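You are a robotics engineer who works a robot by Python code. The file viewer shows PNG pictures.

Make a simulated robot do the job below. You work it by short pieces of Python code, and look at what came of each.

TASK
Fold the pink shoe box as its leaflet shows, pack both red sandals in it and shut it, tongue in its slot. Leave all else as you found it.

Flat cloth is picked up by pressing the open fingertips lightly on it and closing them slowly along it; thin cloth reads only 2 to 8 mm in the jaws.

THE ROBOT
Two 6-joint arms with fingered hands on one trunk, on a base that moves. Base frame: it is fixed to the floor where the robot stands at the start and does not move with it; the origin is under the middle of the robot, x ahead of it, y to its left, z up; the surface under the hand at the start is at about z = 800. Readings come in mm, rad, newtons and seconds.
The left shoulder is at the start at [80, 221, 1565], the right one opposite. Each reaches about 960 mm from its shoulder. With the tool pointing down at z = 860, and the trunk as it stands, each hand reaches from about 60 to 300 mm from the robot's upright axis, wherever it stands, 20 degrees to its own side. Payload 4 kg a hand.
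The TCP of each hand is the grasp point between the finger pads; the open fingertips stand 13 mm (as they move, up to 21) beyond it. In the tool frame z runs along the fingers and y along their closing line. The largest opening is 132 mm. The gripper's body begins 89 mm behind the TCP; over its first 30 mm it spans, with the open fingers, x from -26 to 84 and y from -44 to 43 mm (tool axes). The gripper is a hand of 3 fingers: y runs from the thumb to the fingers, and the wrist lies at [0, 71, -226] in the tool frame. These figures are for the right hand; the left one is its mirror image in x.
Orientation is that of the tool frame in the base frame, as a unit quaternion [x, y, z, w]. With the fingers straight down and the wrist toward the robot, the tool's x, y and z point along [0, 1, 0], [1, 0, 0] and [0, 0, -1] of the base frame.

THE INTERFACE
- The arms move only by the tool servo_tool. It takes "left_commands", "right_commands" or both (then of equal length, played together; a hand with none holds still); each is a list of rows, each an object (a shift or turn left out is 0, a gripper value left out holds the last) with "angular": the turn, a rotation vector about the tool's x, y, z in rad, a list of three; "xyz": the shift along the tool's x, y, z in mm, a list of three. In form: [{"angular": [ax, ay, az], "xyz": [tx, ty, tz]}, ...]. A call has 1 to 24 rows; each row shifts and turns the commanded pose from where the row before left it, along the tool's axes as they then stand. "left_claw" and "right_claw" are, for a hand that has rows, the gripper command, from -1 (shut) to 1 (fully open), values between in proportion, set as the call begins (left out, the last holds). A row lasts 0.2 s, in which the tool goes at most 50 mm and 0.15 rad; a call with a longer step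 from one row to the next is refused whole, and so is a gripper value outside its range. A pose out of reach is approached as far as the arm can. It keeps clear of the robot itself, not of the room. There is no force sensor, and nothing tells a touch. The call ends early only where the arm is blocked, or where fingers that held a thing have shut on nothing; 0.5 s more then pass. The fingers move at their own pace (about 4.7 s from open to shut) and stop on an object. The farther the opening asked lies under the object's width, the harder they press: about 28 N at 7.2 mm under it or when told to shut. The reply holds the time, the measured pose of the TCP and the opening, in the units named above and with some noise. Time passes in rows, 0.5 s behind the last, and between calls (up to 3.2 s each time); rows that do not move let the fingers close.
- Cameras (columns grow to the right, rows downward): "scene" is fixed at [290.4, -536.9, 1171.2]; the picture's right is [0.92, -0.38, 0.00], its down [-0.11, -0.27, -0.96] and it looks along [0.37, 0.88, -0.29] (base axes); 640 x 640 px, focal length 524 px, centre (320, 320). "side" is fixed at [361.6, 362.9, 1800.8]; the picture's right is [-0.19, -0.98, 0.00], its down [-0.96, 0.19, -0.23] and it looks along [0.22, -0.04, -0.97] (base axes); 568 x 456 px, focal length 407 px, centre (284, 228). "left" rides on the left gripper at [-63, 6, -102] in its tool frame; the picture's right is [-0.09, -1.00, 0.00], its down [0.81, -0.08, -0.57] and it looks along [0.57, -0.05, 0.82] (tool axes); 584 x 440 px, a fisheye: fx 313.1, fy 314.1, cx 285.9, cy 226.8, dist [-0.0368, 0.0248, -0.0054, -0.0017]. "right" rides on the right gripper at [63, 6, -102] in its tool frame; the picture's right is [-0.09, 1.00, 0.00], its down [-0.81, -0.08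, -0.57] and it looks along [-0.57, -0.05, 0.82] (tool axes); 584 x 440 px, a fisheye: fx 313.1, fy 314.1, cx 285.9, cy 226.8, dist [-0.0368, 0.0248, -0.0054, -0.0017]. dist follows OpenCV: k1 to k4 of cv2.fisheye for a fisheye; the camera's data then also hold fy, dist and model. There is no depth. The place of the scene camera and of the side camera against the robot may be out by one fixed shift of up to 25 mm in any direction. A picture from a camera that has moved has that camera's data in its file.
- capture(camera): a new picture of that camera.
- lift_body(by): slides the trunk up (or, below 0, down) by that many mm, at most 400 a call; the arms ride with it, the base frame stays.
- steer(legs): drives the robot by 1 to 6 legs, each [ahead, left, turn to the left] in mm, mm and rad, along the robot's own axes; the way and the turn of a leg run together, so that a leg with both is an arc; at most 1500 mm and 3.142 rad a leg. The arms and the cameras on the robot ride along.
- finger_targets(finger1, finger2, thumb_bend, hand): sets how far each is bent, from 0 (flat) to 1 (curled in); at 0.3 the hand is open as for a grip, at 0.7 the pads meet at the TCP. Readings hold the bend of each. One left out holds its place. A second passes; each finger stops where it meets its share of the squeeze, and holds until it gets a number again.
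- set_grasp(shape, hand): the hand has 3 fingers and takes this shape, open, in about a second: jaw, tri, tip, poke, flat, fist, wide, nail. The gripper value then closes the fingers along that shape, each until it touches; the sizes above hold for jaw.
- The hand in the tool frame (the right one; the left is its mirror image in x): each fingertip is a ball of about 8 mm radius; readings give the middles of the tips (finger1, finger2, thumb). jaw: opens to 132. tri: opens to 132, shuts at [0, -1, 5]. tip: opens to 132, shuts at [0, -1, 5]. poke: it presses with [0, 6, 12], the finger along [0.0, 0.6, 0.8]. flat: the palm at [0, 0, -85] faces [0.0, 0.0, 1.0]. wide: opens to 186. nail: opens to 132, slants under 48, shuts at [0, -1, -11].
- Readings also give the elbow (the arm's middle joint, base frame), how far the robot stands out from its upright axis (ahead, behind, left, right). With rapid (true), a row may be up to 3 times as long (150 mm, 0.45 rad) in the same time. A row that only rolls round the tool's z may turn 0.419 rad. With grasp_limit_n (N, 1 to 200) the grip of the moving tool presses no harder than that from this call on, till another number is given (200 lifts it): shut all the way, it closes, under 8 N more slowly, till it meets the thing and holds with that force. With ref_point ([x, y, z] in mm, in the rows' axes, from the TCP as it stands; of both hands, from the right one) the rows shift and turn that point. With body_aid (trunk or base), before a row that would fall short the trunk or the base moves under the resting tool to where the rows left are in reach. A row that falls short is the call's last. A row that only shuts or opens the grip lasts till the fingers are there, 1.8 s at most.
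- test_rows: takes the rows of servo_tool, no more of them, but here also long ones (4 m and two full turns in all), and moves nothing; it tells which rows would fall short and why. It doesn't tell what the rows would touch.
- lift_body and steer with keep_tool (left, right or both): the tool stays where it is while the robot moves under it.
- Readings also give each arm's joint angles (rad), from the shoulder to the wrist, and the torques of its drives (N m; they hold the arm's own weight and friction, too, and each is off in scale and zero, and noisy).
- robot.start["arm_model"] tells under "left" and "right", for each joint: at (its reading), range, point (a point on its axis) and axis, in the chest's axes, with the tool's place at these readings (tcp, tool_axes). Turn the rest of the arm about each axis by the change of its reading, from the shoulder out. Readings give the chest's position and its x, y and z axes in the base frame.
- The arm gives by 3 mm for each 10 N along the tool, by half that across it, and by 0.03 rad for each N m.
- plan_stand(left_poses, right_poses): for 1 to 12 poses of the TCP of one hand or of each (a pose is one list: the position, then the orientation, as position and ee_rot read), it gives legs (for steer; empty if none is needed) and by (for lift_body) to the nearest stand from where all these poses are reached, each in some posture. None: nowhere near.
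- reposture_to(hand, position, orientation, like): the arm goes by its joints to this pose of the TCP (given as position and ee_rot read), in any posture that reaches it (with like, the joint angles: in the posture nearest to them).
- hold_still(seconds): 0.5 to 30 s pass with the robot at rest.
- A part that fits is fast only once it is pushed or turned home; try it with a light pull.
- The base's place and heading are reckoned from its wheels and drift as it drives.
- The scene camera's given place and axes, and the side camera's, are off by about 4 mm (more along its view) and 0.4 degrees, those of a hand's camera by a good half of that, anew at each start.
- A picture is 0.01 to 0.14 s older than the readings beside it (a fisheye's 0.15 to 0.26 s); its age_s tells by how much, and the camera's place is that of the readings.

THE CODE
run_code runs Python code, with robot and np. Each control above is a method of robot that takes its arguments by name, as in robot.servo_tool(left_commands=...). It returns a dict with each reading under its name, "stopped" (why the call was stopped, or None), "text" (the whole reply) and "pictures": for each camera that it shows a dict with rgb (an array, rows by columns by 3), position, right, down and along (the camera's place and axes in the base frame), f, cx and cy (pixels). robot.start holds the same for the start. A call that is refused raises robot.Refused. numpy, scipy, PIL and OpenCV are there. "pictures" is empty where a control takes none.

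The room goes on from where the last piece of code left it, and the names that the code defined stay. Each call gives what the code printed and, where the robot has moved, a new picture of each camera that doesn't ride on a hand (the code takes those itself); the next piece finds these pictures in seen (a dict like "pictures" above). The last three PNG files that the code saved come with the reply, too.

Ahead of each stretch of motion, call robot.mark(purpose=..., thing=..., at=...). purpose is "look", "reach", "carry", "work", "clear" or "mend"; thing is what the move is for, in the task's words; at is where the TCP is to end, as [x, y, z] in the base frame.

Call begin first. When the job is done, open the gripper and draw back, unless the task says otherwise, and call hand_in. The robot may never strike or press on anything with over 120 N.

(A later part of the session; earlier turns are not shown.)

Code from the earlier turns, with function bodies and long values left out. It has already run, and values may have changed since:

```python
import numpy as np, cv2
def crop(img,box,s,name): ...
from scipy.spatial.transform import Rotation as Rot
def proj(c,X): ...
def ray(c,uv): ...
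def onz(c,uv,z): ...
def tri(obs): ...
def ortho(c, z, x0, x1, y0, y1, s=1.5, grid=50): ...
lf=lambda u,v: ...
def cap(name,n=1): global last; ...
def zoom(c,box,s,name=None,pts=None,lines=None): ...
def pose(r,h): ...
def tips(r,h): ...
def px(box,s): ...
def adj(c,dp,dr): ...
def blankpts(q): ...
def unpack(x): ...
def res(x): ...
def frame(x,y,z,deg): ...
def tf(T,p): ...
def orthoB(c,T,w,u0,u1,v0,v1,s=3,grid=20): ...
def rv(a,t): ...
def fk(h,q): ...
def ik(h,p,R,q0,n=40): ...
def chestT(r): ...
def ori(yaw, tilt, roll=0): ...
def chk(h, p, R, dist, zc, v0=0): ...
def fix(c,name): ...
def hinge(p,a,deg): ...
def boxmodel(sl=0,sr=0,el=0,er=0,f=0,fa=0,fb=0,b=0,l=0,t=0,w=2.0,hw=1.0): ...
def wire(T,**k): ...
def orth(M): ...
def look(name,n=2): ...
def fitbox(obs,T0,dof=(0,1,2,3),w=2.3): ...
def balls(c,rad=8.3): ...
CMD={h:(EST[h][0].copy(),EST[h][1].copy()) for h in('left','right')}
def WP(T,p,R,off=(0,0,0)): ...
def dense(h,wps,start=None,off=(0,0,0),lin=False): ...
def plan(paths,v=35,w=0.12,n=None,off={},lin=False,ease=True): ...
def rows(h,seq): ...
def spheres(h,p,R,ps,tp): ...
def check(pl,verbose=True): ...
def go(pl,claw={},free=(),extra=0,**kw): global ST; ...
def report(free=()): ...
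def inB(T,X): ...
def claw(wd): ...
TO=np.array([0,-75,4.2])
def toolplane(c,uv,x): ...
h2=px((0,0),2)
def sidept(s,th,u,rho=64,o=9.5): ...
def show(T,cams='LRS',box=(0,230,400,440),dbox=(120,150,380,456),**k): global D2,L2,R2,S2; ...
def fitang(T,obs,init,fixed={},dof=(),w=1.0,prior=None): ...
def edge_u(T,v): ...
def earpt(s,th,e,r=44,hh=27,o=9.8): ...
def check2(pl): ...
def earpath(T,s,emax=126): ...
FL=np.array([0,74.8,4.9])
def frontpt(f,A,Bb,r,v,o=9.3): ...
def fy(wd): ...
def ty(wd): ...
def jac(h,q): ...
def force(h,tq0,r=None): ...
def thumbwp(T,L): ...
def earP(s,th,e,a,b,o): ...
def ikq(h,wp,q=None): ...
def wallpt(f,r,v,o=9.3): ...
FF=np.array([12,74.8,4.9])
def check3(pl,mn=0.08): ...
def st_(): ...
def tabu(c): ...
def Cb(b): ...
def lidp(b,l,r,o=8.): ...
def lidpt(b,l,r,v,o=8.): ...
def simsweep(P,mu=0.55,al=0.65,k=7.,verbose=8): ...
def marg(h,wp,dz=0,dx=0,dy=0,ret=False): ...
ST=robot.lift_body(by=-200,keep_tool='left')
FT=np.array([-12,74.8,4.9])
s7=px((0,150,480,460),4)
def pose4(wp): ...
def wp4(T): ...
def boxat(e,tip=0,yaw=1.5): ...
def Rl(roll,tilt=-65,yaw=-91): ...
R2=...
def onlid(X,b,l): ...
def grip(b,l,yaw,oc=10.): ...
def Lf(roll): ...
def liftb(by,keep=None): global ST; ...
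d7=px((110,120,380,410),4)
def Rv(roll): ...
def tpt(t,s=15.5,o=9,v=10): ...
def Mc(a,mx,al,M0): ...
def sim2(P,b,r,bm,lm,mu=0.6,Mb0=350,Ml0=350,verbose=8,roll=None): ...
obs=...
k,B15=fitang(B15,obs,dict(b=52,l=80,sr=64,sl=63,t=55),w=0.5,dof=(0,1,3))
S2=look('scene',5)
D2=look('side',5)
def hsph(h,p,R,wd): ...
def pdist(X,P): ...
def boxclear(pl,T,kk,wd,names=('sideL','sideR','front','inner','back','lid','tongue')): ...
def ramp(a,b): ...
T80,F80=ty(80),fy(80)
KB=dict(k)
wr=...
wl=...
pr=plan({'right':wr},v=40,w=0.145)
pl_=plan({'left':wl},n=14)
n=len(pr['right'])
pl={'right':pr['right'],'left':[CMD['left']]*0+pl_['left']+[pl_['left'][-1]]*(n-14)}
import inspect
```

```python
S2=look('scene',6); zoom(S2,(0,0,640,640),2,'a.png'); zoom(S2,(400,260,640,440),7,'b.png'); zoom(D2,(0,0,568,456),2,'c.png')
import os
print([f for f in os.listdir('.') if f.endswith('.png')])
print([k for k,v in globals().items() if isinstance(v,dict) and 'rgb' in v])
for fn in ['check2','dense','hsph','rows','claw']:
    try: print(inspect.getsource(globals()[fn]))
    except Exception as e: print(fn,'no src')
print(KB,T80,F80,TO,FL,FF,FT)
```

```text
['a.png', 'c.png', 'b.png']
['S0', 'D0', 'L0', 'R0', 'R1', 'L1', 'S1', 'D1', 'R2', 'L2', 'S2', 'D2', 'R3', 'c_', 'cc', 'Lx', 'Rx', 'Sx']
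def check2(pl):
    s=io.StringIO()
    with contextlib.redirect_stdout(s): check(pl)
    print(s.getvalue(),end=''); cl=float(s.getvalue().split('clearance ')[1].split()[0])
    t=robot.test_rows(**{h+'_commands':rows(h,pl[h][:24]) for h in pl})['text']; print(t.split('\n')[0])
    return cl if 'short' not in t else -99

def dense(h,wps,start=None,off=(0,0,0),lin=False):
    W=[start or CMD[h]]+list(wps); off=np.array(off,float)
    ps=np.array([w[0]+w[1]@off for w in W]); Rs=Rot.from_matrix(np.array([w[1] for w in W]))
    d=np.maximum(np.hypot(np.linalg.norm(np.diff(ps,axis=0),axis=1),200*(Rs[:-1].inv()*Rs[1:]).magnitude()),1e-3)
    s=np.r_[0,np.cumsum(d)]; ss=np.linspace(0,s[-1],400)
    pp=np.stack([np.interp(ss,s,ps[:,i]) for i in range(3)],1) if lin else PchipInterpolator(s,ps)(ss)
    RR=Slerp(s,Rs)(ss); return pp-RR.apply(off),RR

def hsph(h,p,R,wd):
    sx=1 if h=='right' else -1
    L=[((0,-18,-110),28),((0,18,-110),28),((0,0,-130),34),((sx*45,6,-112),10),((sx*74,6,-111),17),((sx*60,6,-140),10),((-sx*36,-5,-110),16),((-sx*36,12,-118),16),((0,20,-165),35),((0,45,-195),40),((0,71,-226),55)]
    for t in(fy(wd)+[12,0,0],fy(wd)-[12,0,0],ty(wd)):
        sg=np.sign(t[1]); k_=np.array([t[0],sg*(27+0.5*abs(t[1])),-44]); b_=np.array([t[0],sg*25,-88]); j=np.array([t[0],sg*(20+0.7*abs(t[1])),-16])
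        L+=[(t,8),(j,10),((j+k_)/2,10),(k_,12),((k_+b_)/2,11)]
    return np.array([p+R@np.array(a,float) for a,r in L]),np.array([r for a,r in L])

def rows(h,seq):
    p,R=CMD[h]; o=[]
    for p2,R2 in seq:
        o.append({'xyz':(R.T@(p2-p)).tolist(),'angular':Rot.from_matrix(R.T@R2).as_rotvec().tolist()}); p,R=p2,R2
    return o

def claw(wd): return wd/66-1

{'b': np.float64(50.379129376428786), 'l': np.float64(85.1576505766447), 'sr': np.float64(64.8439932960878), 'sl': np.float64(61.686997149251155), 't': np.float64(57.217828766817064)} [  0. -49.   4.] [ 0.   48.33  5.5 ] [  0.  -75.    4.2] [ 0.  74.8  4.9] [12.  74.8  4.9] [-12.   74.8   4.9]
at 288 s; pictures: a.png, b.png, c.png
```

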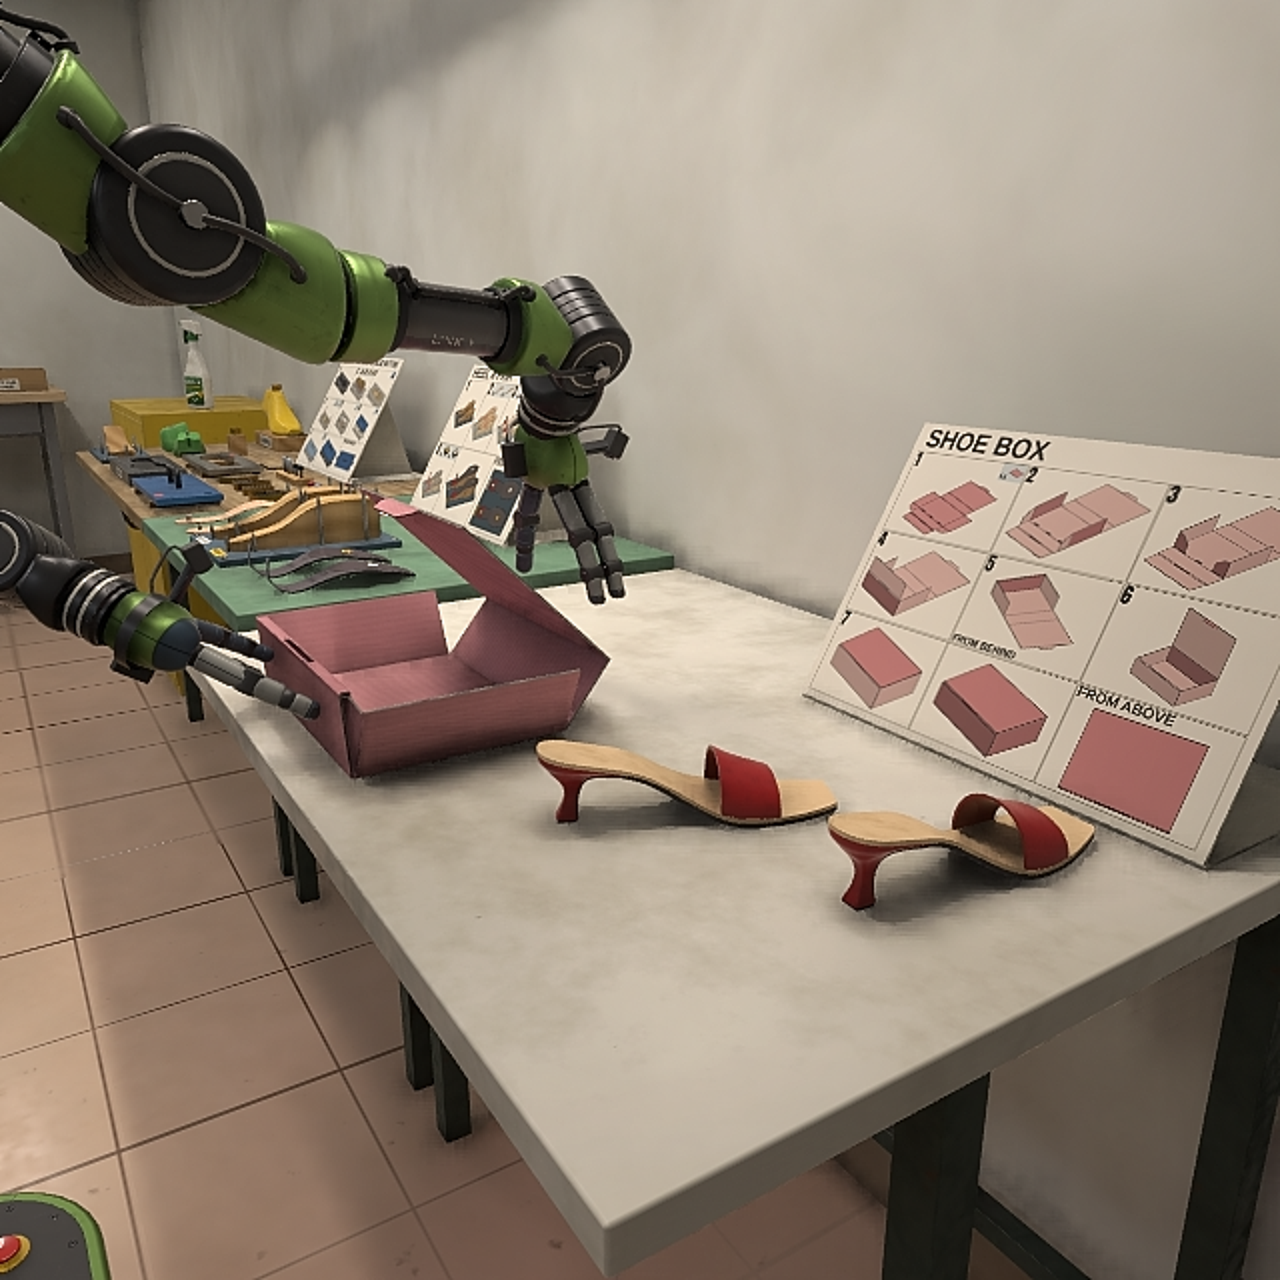

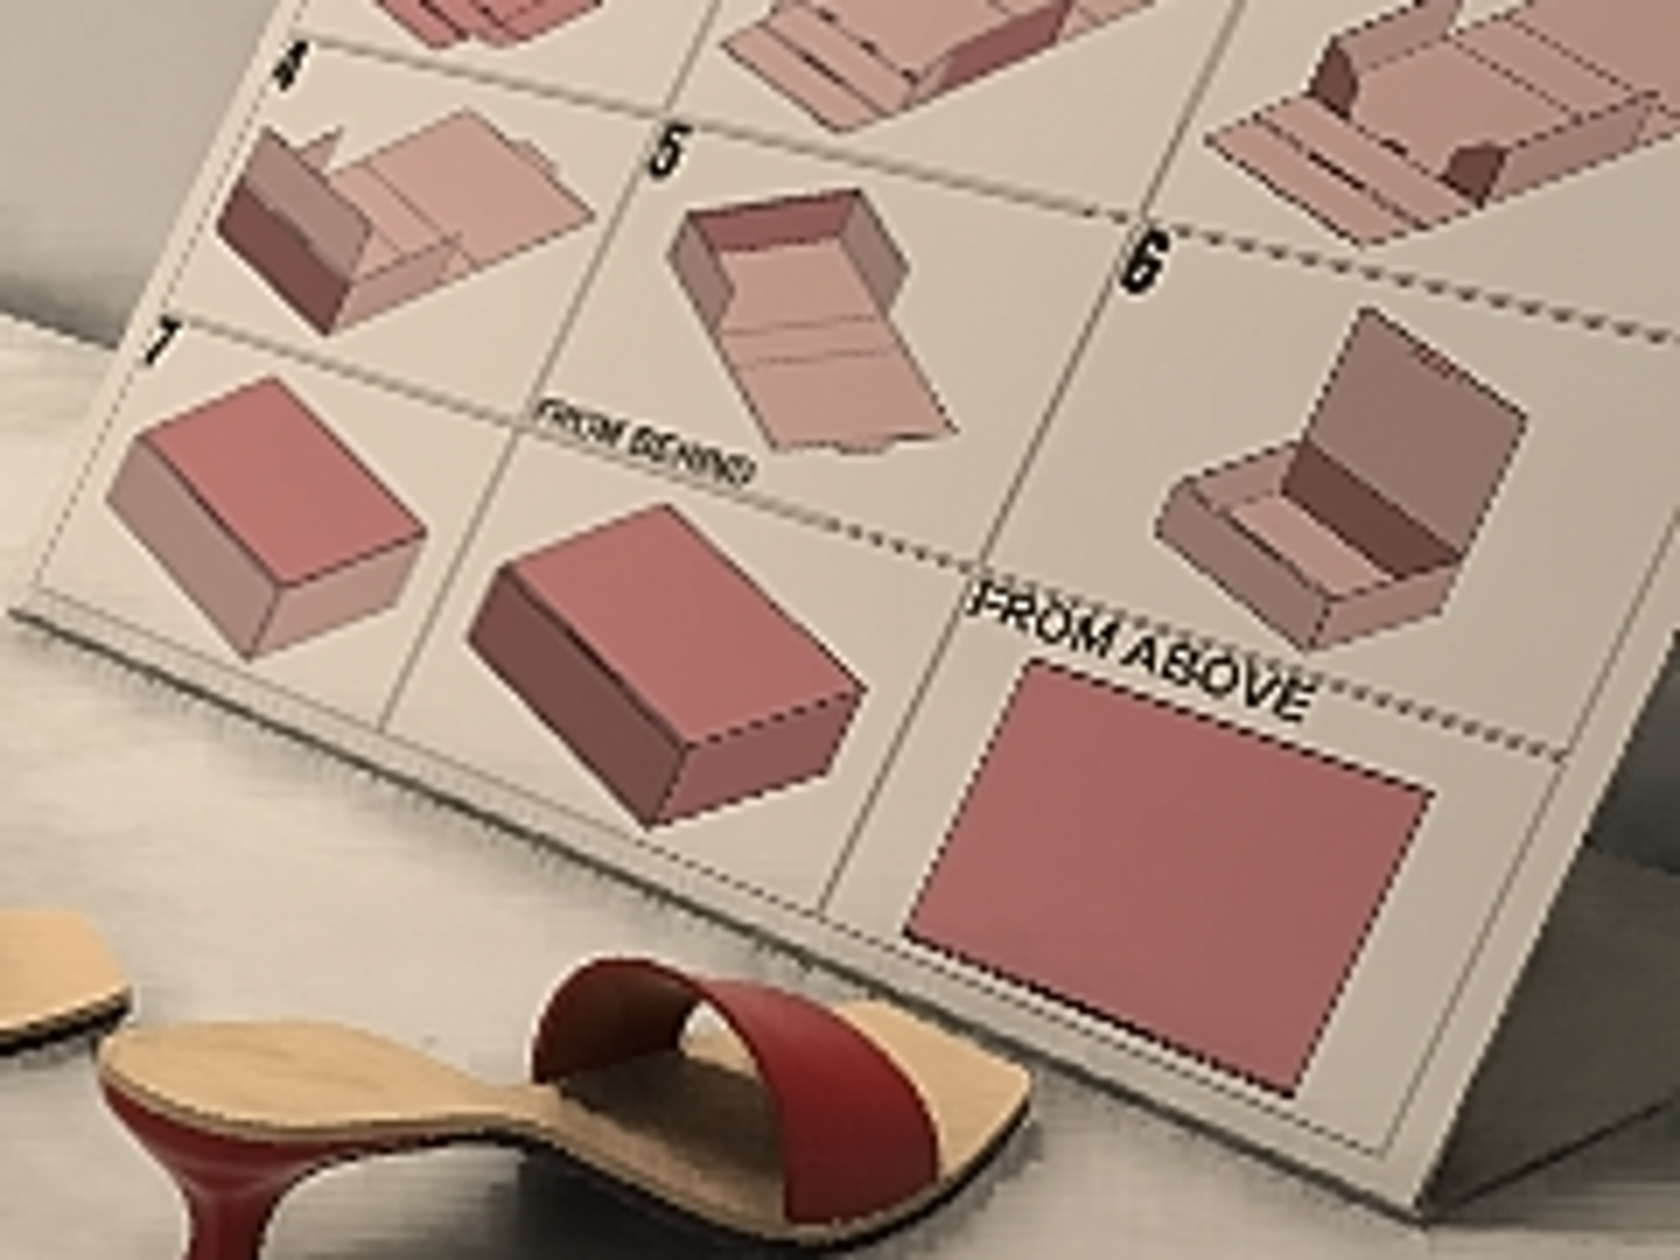

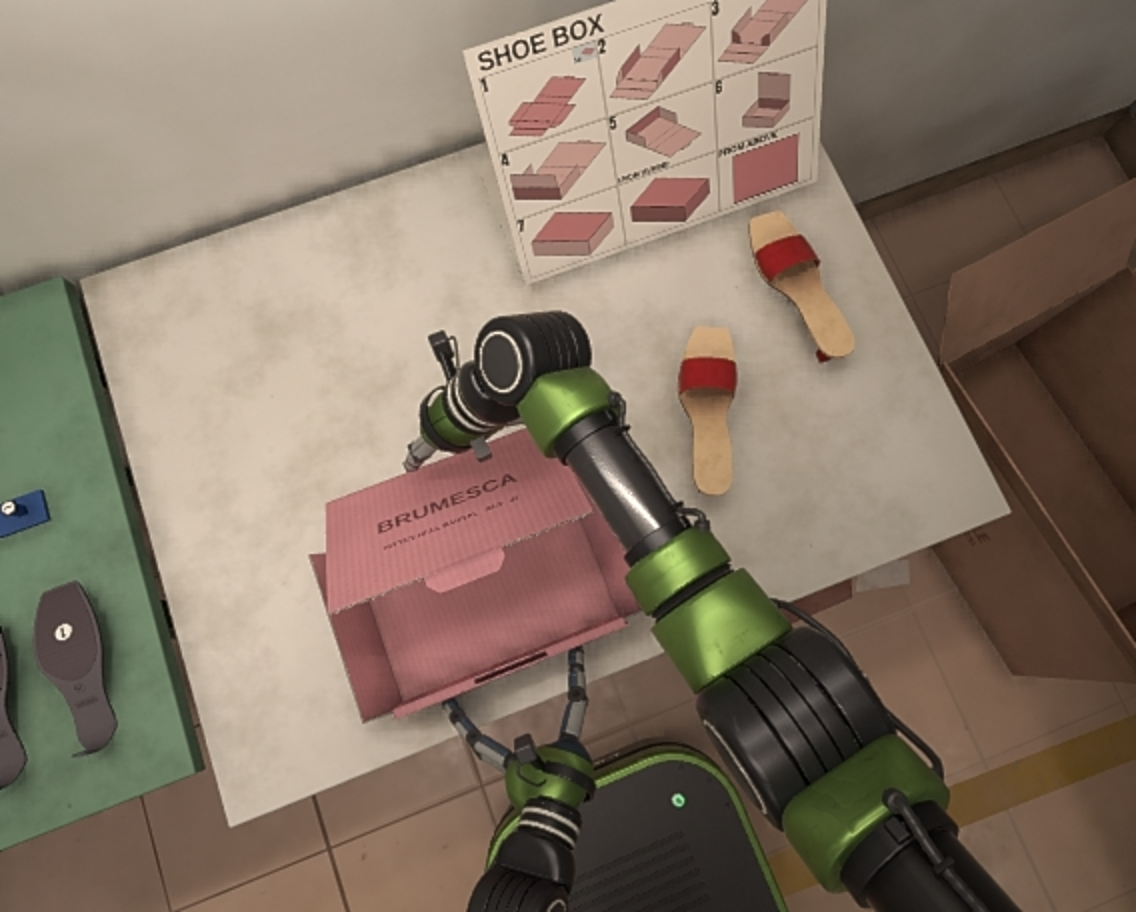

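```python
M=boxmodel(w=1,sl=90,sr=90,el=90,er=90,f=90,fa=90,fb=90)
for k,v in M.items(): print(k,v.round(1).tolist())
wl=[WP(B15,(-38,25,66),Lf(-52)),WP(B15,(-28,95,108),ori(90,0,-44)),WP(B15,(30,200,104),ori(90,0,-42),F80),WP(B15,(55,196,54),ori(90,0,-40),F80)]
def lean(yaw,a,b=0): # lean top toward the robot by a, top toward the right by b
    return Rot.from_euler('y',-a,degrees=True).as_matrix()@Rot.from_euler('x',b,degrees=True).as_matrix()@ori(yaw,0,0)
for yaw in(-90,-60,-30,0,30,60,90):
    print(yaw,[marg('right',WP(B15,(75,-196,57),lean(yaw,a,b),T80 if yaw>0 else F80)) for a,b in((0,0),(15,0),(30,0),(45,0),(15,20),(30,20),(45,20))])
```

```text
base [[-3.5, -136.5, 1.0], [199.0, -136.5, 1.0], [199.0, 136.5, 1.0], [-3.5, 136.5, 1.0]]
slot0 [[0.0, -104.5, 1.0], [7.0, -104.5, 1.0], [7.0, -72.5, 1.0], [0.0, -72.5, 1.0]]
slot1 [[0.0, -16.0, 1.0], [7.0, -16.0, 1.0], [7.0, 16.0, 1.0], [0.0, 16.0, 1.0]]
slot2 [[0.0, 72.5, 1.0], [7.0, 72.5, 1.0], [7.0, 104.5, 1.0], [0.0, 104.5, 1.0]]
sideL [[1.0, 136.5, 1.0], [197.0, 136.5, 1.0], [197.0, 136.5, 76.5], [1.0, 136.5, 76.5]]
earL [[1.0, 136.5, 3.5], [1.0, 136.5, 73.5], [1.0, 106.5, 66.5], [1.0, 76.5, 41.5], [1.0, 76.5, 3.5]]
sideR [[1.0, -136.5, 1.0], [197.0, -136.5, 1.0], [197.0, -136.5, 76.5], [1.0, -136.5, 76.5]]
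earR [[1.0, -136.5, 3.5], [1.0, -136.5, 73.5], [1.0, -106.5, 66.5], [1.0, -76.5, 41.5], [1.0, -76.5, 3.5]]
front [[-3.5, -137.0, 1.0], [-3.5, 137.0, 1.0], [-3.5, 137.0, 76.0], [-3.5, -137.0, 76.0]]
strip [[-3.5, -133.5, 76.0], [-3.5, 133.5, 76.0], [5.5, 133.5, 76.0], [5.5, -133.5, 76.0]]
slotT [[-2.0, -41.7, 76.0], [-2.0, 41.7, 76.0], [4.0, 41.7, 76.0], [4.0, -41.7, 76.0]]
inner [[5.5, -133.5, 76.0], [5.5, 133.5, 76.0], [5.5, 130.5, 2.5], [5.5, -130.5, 2.5]]
back [[199.0, -136.5, 1.0], [199.0, 136.5, 1.0], [276.5, 136.5, 1.0], [276.5, -136.5, 1.0]]
lid [[276.5, -136.5, 1.0], [276.5, 136.5, 1.0], [476.0, 136.5, 1.0], [476.0, -136.5, 1.0]]
tongue [[476.0, -40.7, 1.0], [476.0, 40.7, 1.0], [484.5, 40.7, 1.0], [496.0, 31.0, 1.0], [496.0, -31.0, 1.0], [484.5, -40.7, 1.0]]
-90 [' 0.43/4', ' 0.62/4', ' 0.86/4', ' 0.91/2', ' 0.45/4', ' 0.57/4', ' 0.69/4']
-60 [' 0.12/4', ' 0.30/4', ' 0.55/4', ' 0.86/4', ' 0.16/4', ' 0.33/4', ' 0.53/4']
-30 ['-0.14/4', ' 0.05/4', ' 0.32/4', ' 0.66/4', '-0.03/4', ' 0.20/4', ' 0.47/4']
0 ['-0.28/4', '-0.07/4', ' 0.21/4', ' 0.56/4', '-0.06/4', ' 0.20/4', ' 0.53/4']
30 ['-0.03/4', '-0.00/4', ' 0.15/4', ' 0.39/4', ' 0.04/4', ' 0.22/4', ' 0.49/4']
60 [' 0.03/4', ' 0.12/4', ' 0.28/4', ' 0.48/4', ' 0.20/4', ' 0.43/4', ' 0.73/4']
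90 [' 0.21/4', ' 0.35/4', ' 0.51/4', ' 0.66/4', ' 0.48/4', ' 0.75/4', ' 0.83/2']
at 288 s; pictures: none, as the robot has not moved
```

```python
wr=[WP(B15,(228,-200,150),lean(-72,14,0)),WP(B15,(150,-255,160),lean(-15,34,8)),WP(B15,(76,-190,135),lean(42,34,12)),WP(B15,(58,-203,95),lean(68,30,6),T80),WP(B15,(62,-196,57),lean(74,28,2),T80)]
wl=[WP(B15,(-38,25,66),Lf(-52)),WP(B15,(-28,95,108),ori(90,0,-44)),WP(B15,(34,200,104),ori(90,0,-42),F80),WP(B15,(62,196,54),ori(90,0,-40),F80)]
pl=plan({'left':wl,'right':wr},v=42,w=0.135)
print(len(pl['left']),check3(pl))
KK={**KB,'el':90,'er':90}
boxclear(pl,B15,KK,{'left':ramp(132,80),'right':ramp(132,80)})
for p,R in pl['right']:
    X,r=hsph('right',p,R,100); X=inB(B15,X); print(int((X[:,2]-r).min()),end=' ')
```

```text
left n 25 margin [1.23 0.71 0.57 1.98 0.87 1.6 ] err 0.000 dq 0.07 end [ 0.05 -0.16  1.67  0.88 -1.06  0.98]
right n 25 margin [1.49 1.18 0.68 2.17 0.   1.52] err 0.000 dq 0.14 end [-0.37  0.07  1.57 -0.68 -1.65 -0.8 ]
arm-arm clearance 133 at row 24 (np.int64(14), np.int64(6))
every row is in reach
25 -98
left 7ft16 11ft16 15ft16 14ft16 13ft16 15ft16 18ft16 20ft21 23ft21 25ft11 25ft11 25ft21 22ft21 21ft21 21ir21 21ir21 23ir21 28ir21 31sL11 25sL11 19sL11 16sL11 17sL16 16sL16 16sL16
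right 28ld21 28ld21 26ld21 22ld21 20ld21 29ld21 40ld22 54ld22 69ld22 80sR21 85sR21 80ld4 75ld4 73ld4 75ld4 58ld11 41ld12 27ld12 22ld12 20ld17 19ld19 24ld19 34sR21 20sR21 22sR21
116 122 128 133 132 131 130 128 126 124 121 118 116 113 109 105 101 97 94 92 90 88 83 60 47
at 288 s; pictures: scene, side
```

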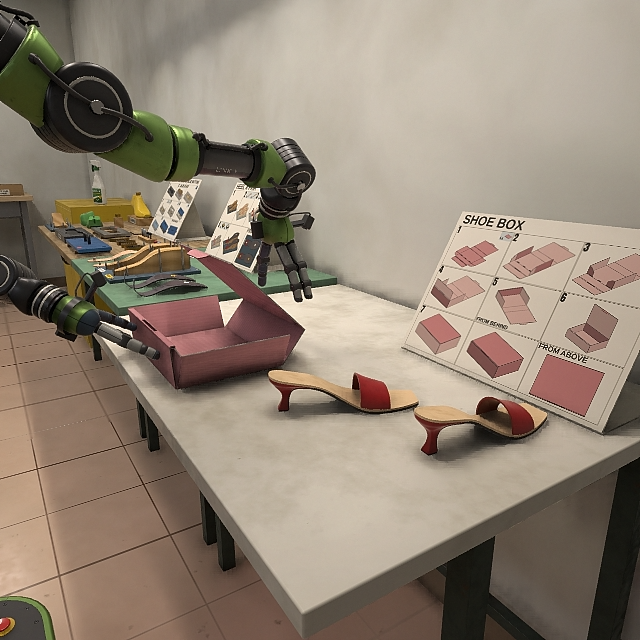

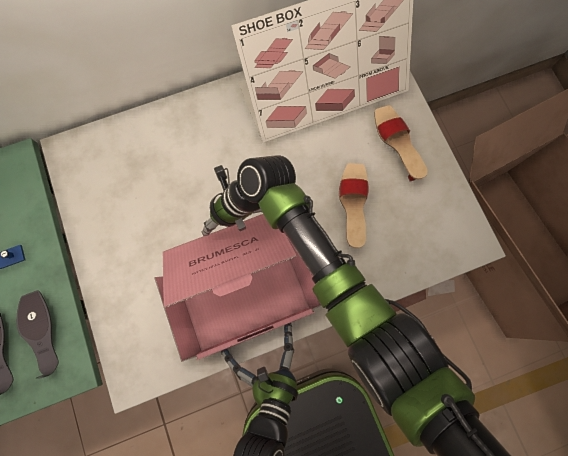

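```python
wr=[WP(B15,(228,-200,146),lean(-72,14,4)),WP(B15,(160,-255,150),lean(-15,38,18)),WP(B15,(84,-190,128),lean(42,40,20)),WP(B15,(58,-203,93),lean(68,34,10),T80),WP(B15,(62,-196,57),lean(74,30,4),T80)]
pl=plan({'left':wl,'right':wr},v=44,w=0.142)
cl=check3(pl); print(len(pl['left']),cl)
boxclear(pl,B15,KK,{'left':ramp(132,80),'right':ramp(132,80)})
print([marg('right',w) for w in pl['right']])
print(max(np.linalg.norm(r['angular']) for r in rows('right',pl['right'])),max(np.linalg.norm(r['xyz']) for r in rows('right',pl['right'])))
```

```text
left n 25 margin [1.23 0.71 0.57 1.98 0.87 1.6 ] err 0.000 dq 0.07 end [ 0.05 -0.16  1.67  0.88 -1.06  0.98]
right n 25 margin [1.5  1.12 0.69 2.14 0.08 1.53] err 0.000 dq 0.15 end [-0.36  0.04  1.61 -0.66 -1.6  -0.8 ]
arm-arm clearance 133 at row 24 (np.int64(14), np.int64(6))
every row is in reach
25 -98
left 7ft16 11ft16 15ft16 14ft16 13ft16 15ft16 18ft16 20ft21 23ft21 25ft11 25ft11 25ft21 22ft21 21ft21 21ir21 21ir21 23ir21 28ir21 31sL11 25sL11 19sL11 16sL11 17sL16 16sL16 16sL16
right 28ld21 28ld21 25ld21 20ld21 19ld21 29ld21 42ld22 56ld22 68sR21 74sR21 78sR21 80sR21 82sR21 80sR21 76sR21 61ld11 43ld11 30ld12 24ld12 23ld17 24ld17 31ld19 32sR21 20sR21 22sR21
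[' 0.63/4', ' 0.52/4', ' 0.42/4', ' 0.32/4', ' 0.27/4', ' 0.22/4', ' 0.17/4', ' 0.14/4', ' 0.11/4', ' 0.09/4', ' 0.08/4', ' 0.08/4', ' 0.08/4', ' 0.10/4', ' 0.12/4', ' 0.16/4', ' 0.21/4', ' 0.27/4', ' 0.34/4', ' 0.38/4', ' 0.38/4', ' 0.38/4', ' 0.39/4', ' 0.39/4', ' 0.40/4']
0.13955705640939842 43.2401880504628
at 288 s; pictures: scene, side
```

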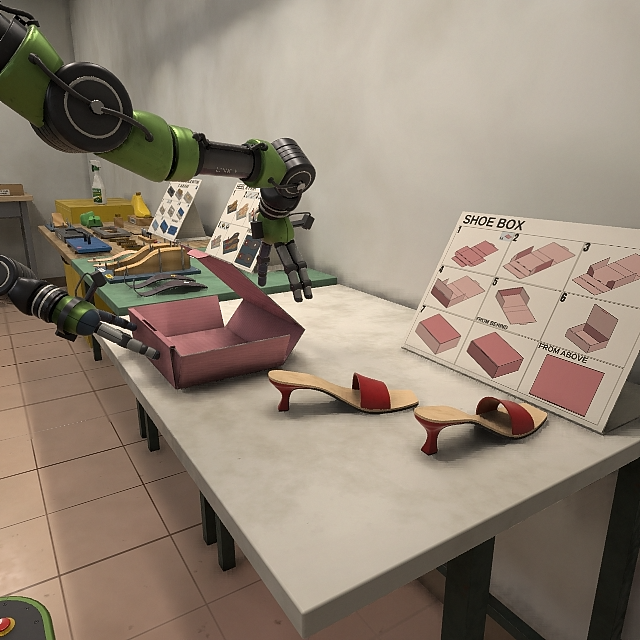

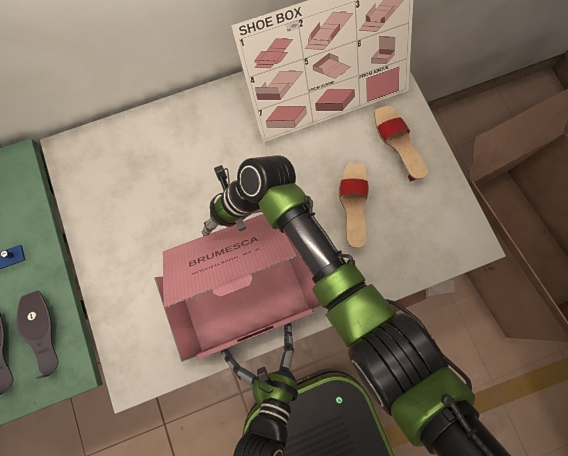

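```python
wr=[WP(B15,(230,-200,144),lean(-72,15,4)),WP(B15,(165,-255,142),lean(-15,39,19)),WP(B15,(86,-190,124),lean(42,41,20)),WP(B15,(58,-203,93),lean(66,35,11),T80),WP(B15,(62,-194,57),lean(71,31,6),T80)]
pl=plan({'left':wl,'right':wr},v=44,w=0.142,n=24)
cl=check3(pl)
boxclear(pl,B15,KK,{'left':ramp(132,80),'right':ramp(132,80)})
mx=max(np.linalg.norm(r['angular']) for r in rows('right',pl['right'])); print(mx)
if cl>30 and mx<0.15:
    robot.mark(purpose='reach',thing='side walls of the pink shoe box',at=pl['right'][-1][0].tolist())
    go(pl,claw={'left':claw(80),'right':claw(80)},free=('left','right'))
    print(inB(B15,tips(ST,'left')),inB(B15,tips(ST,'right')))
    show(B15,'SDL',**{**KK,'f':88,'fa':90,'fb':90,'w':1})
```

```text
left n 24 margin [1.23 0.71 0.57 1.98 0.87 1.6 ] err 0.000 dq 0.08 end [ 0.05 -0.16  1.67  0.88 -1.06  0.98]
right n 24 margin [1.52 1.11 0.69 2.14 0.11 1.53] err 0.000 dq 0.16 end [-0.34  0.03  1.63 -0.62 -1.6  -0.78]
arm-arm clearance 134 at row 23 (np.int64(14), np.int64(6))
every row is in reach
left 7ft16 12ft16 15ft16 14ft16 13ft16 15ft16 18ft21 21ft21 24ft21 25ft11 26ft11 23ft21 21ft21 21ft21 20ir21 22ir21 26ir21 31sL11 26sL11 20sL11 17sL11 17sL16 15sL16 16sL16
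right 28ld21 28ld21 26ld21 19ld21 19ld21 30ld21 44ld22 58sR21 64sR21 70sR21 74sR21 76sR21 77sR21 75sR21 71sR21 53ld11 37ld11 27ld12 28ld12 23ld17 29ld19 33sR21 19sR21 20sR21
0.14387969060882463
left p [387.9 565.3 860.3] dev [0.9 0.5 2.1] [-1.  2. -5.] w 79.5 tq [-0.38  4.95  5.92  0.81  0.47 -0.12]
right p [447.6 273.9 876. ] dev [-0.9 -1.1  3.2] [ 0. -2.  1.] w 80.6 tq [ 0.49  9.45  5.83 -0.55  0.13  0.  ]
t 293.8 chest z 1464.1
[[ 71.96 195.06  64.12]
 [ 53.13 195.74  48.77]
 [ 62.16  98.6   57.75]] [[  73.71  -99.82   78.68]
 [  93.48 -107.83   90.32]
 [  61.76 -195.33   60.64]]
at 294 s; pictures: scene, side, a.png, b.png, c.png
```

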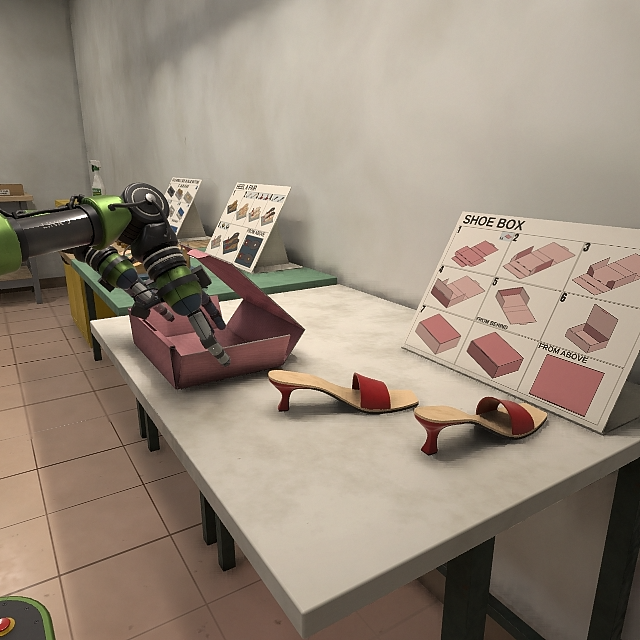

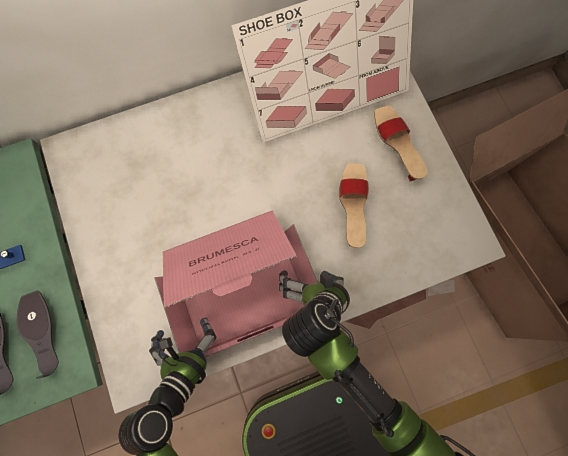

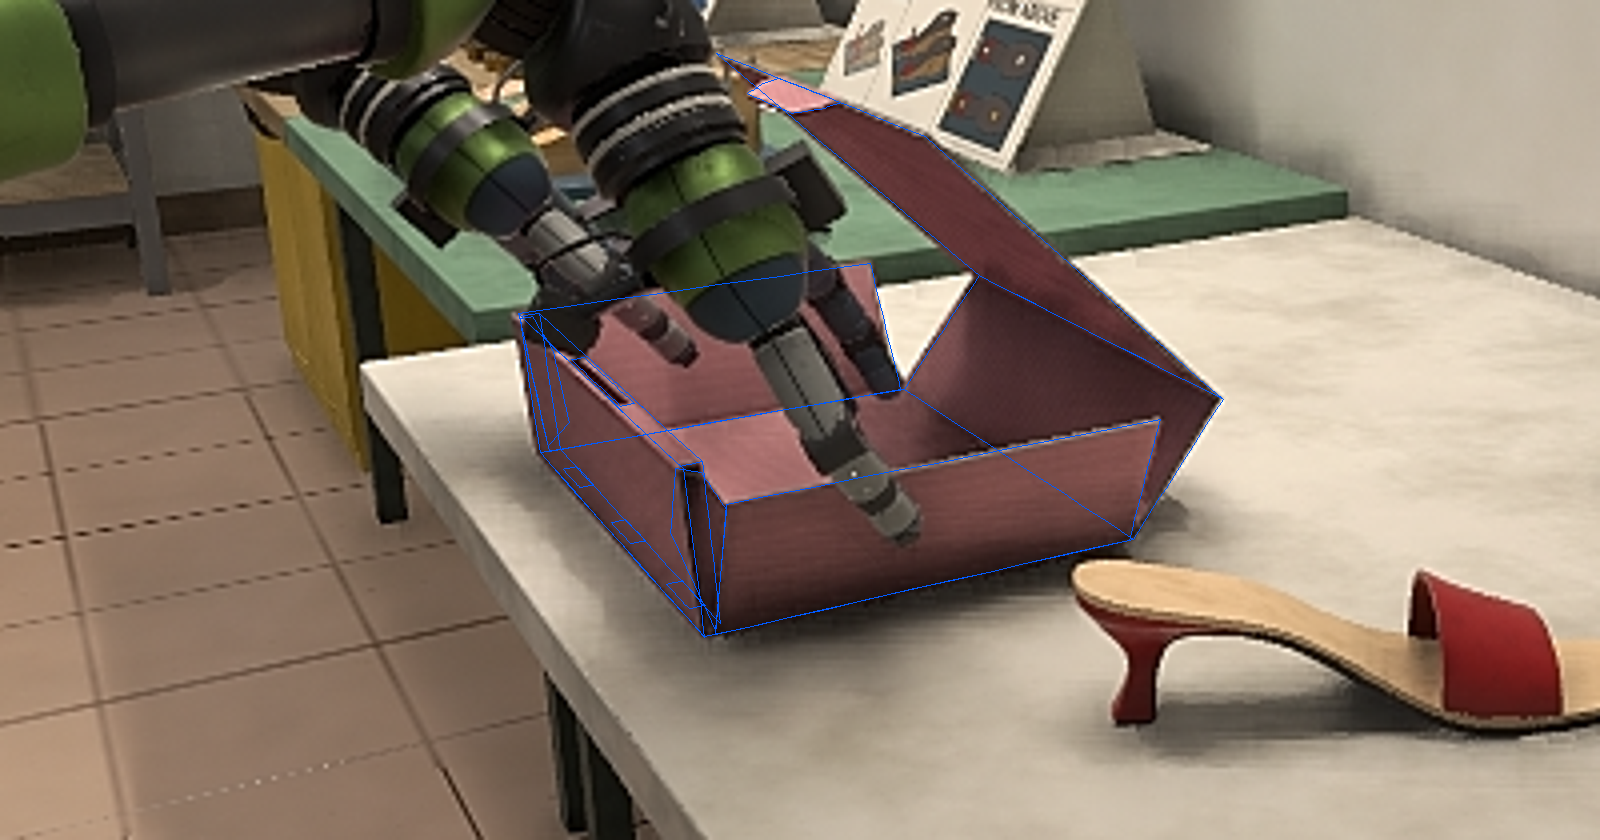

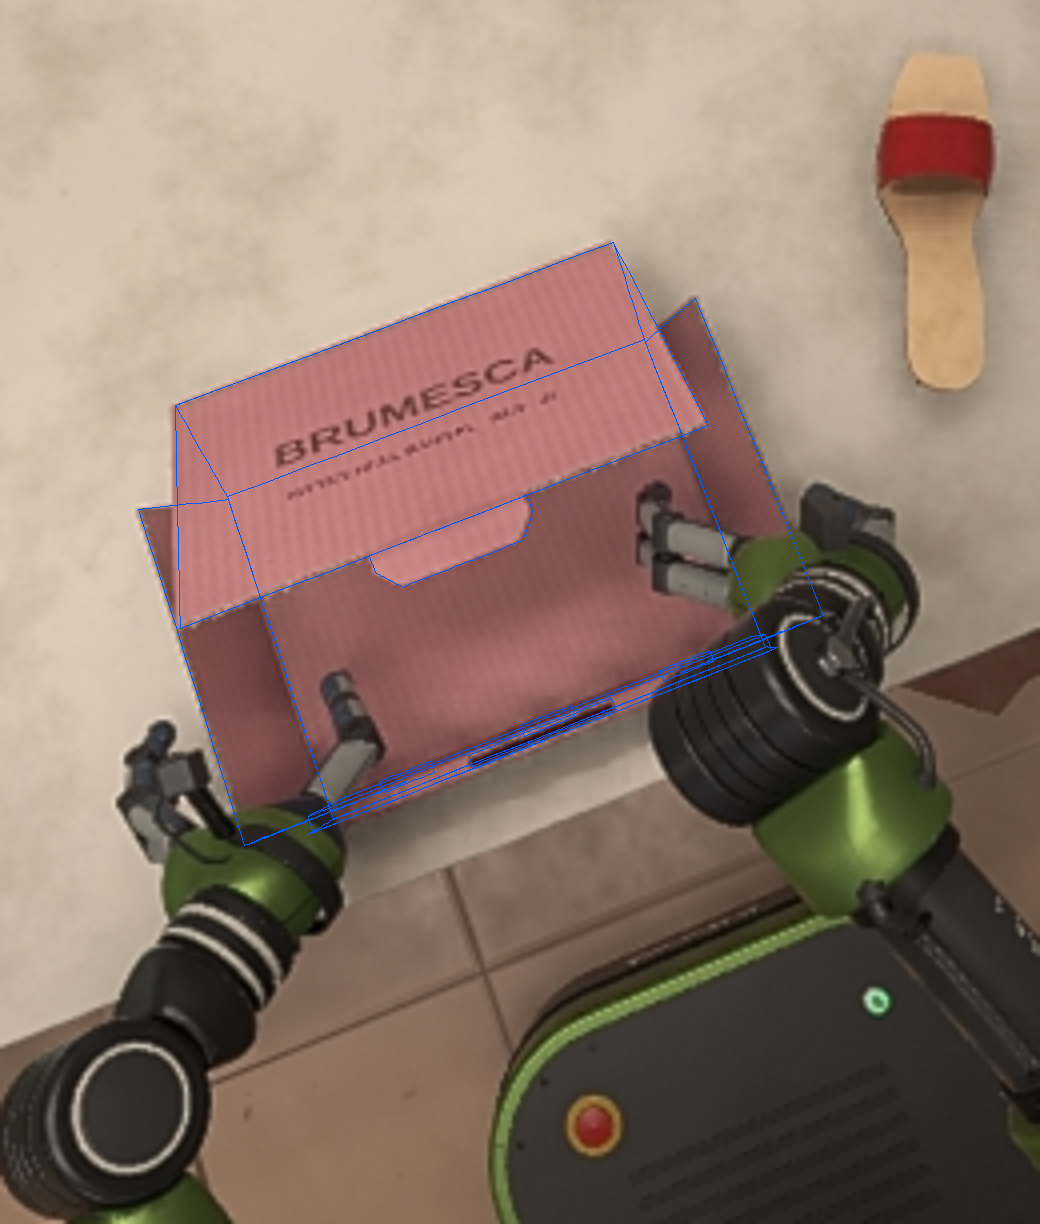

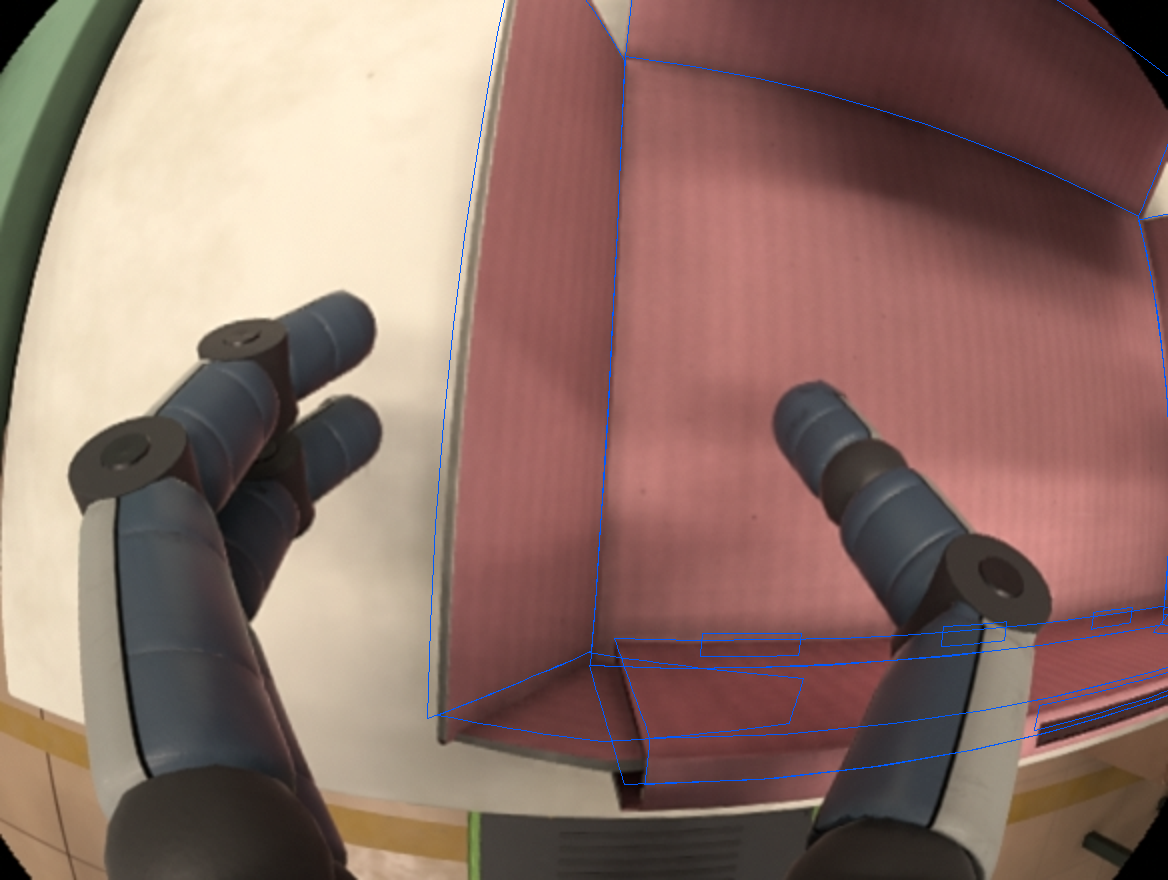

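```python
RL_=ori(90,0,-40); RR_=lean(71,31,6)
FU=F80+[-12,0,0]
print(inB(B15,CMD['left'][0]+CMD['left'][1]@FU))
wl=[WP(B15,sidept(1,th,72,rho=65,o=9),RL_,FU) for th in(64,72,80,86,90.5)]
wr=[WP(B15,sidept(-1,th,70,rho=64,o=9.5),RR_,T80) for th in(64,72,80,86,90.5)]
pl=plan({'left':wl,'right':wr},v=8)
cl=check3(pl)
if cl>30:
    robot.mark(purpose='work',thing='side walls of the pink shoe box',at=pl['right'][-1][0].tolist())
    go(pl)
    print(inB(B15,tips(ST,'left')),inB(B15,tips(ST,'right')))
    show(None,'SRL')
```

```text
[ 71.5  196.07  62.22]
left n 9 margin [1.76 1.   0.89 1.98 0.95 1.89] err 0.000 dq 0.03 end [-0.11 -0.15  1.68  0.81 -0.96  1.11]
right n 9 margin [1.42 1.19 0.95 2.24 0.34 2.23] err 0.000 dq 0.04 end [-0.45  0.11  1.56 -0.62 -1.66 -0.7 ]
arm-arm clearance 85 at row 8 (np.int64(15), np.int64(7))
every row is in reach
left p [397.6 515.8 863.8] dev [1.4 1.2 1.2] [-2.  2. -3.] w 80.0 tq [-1.96  6.11  6.52  1.31  0.24 -0.14]
right p [448.2 323.1 881.6] dev [-0.2 -1.1  0.7] [-2. -2.  2.] w 80.6 tq [-1.11 11.14  7.34  0.05  0.33  0.05]
t 296.1 chest z 1464.0
[[ 72.97 145.86  66.97]
 [ 55.51 145.99  51.99]
 [ 63.62  48.18  61.28]] [[  82.38  -51.38   84.16]
 [ 102.17  -59.34   95.82]
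 [  69.53 -147.12   65.93]]
at 296 s; pictures: scene, side, a.png, b.png, c.png
```

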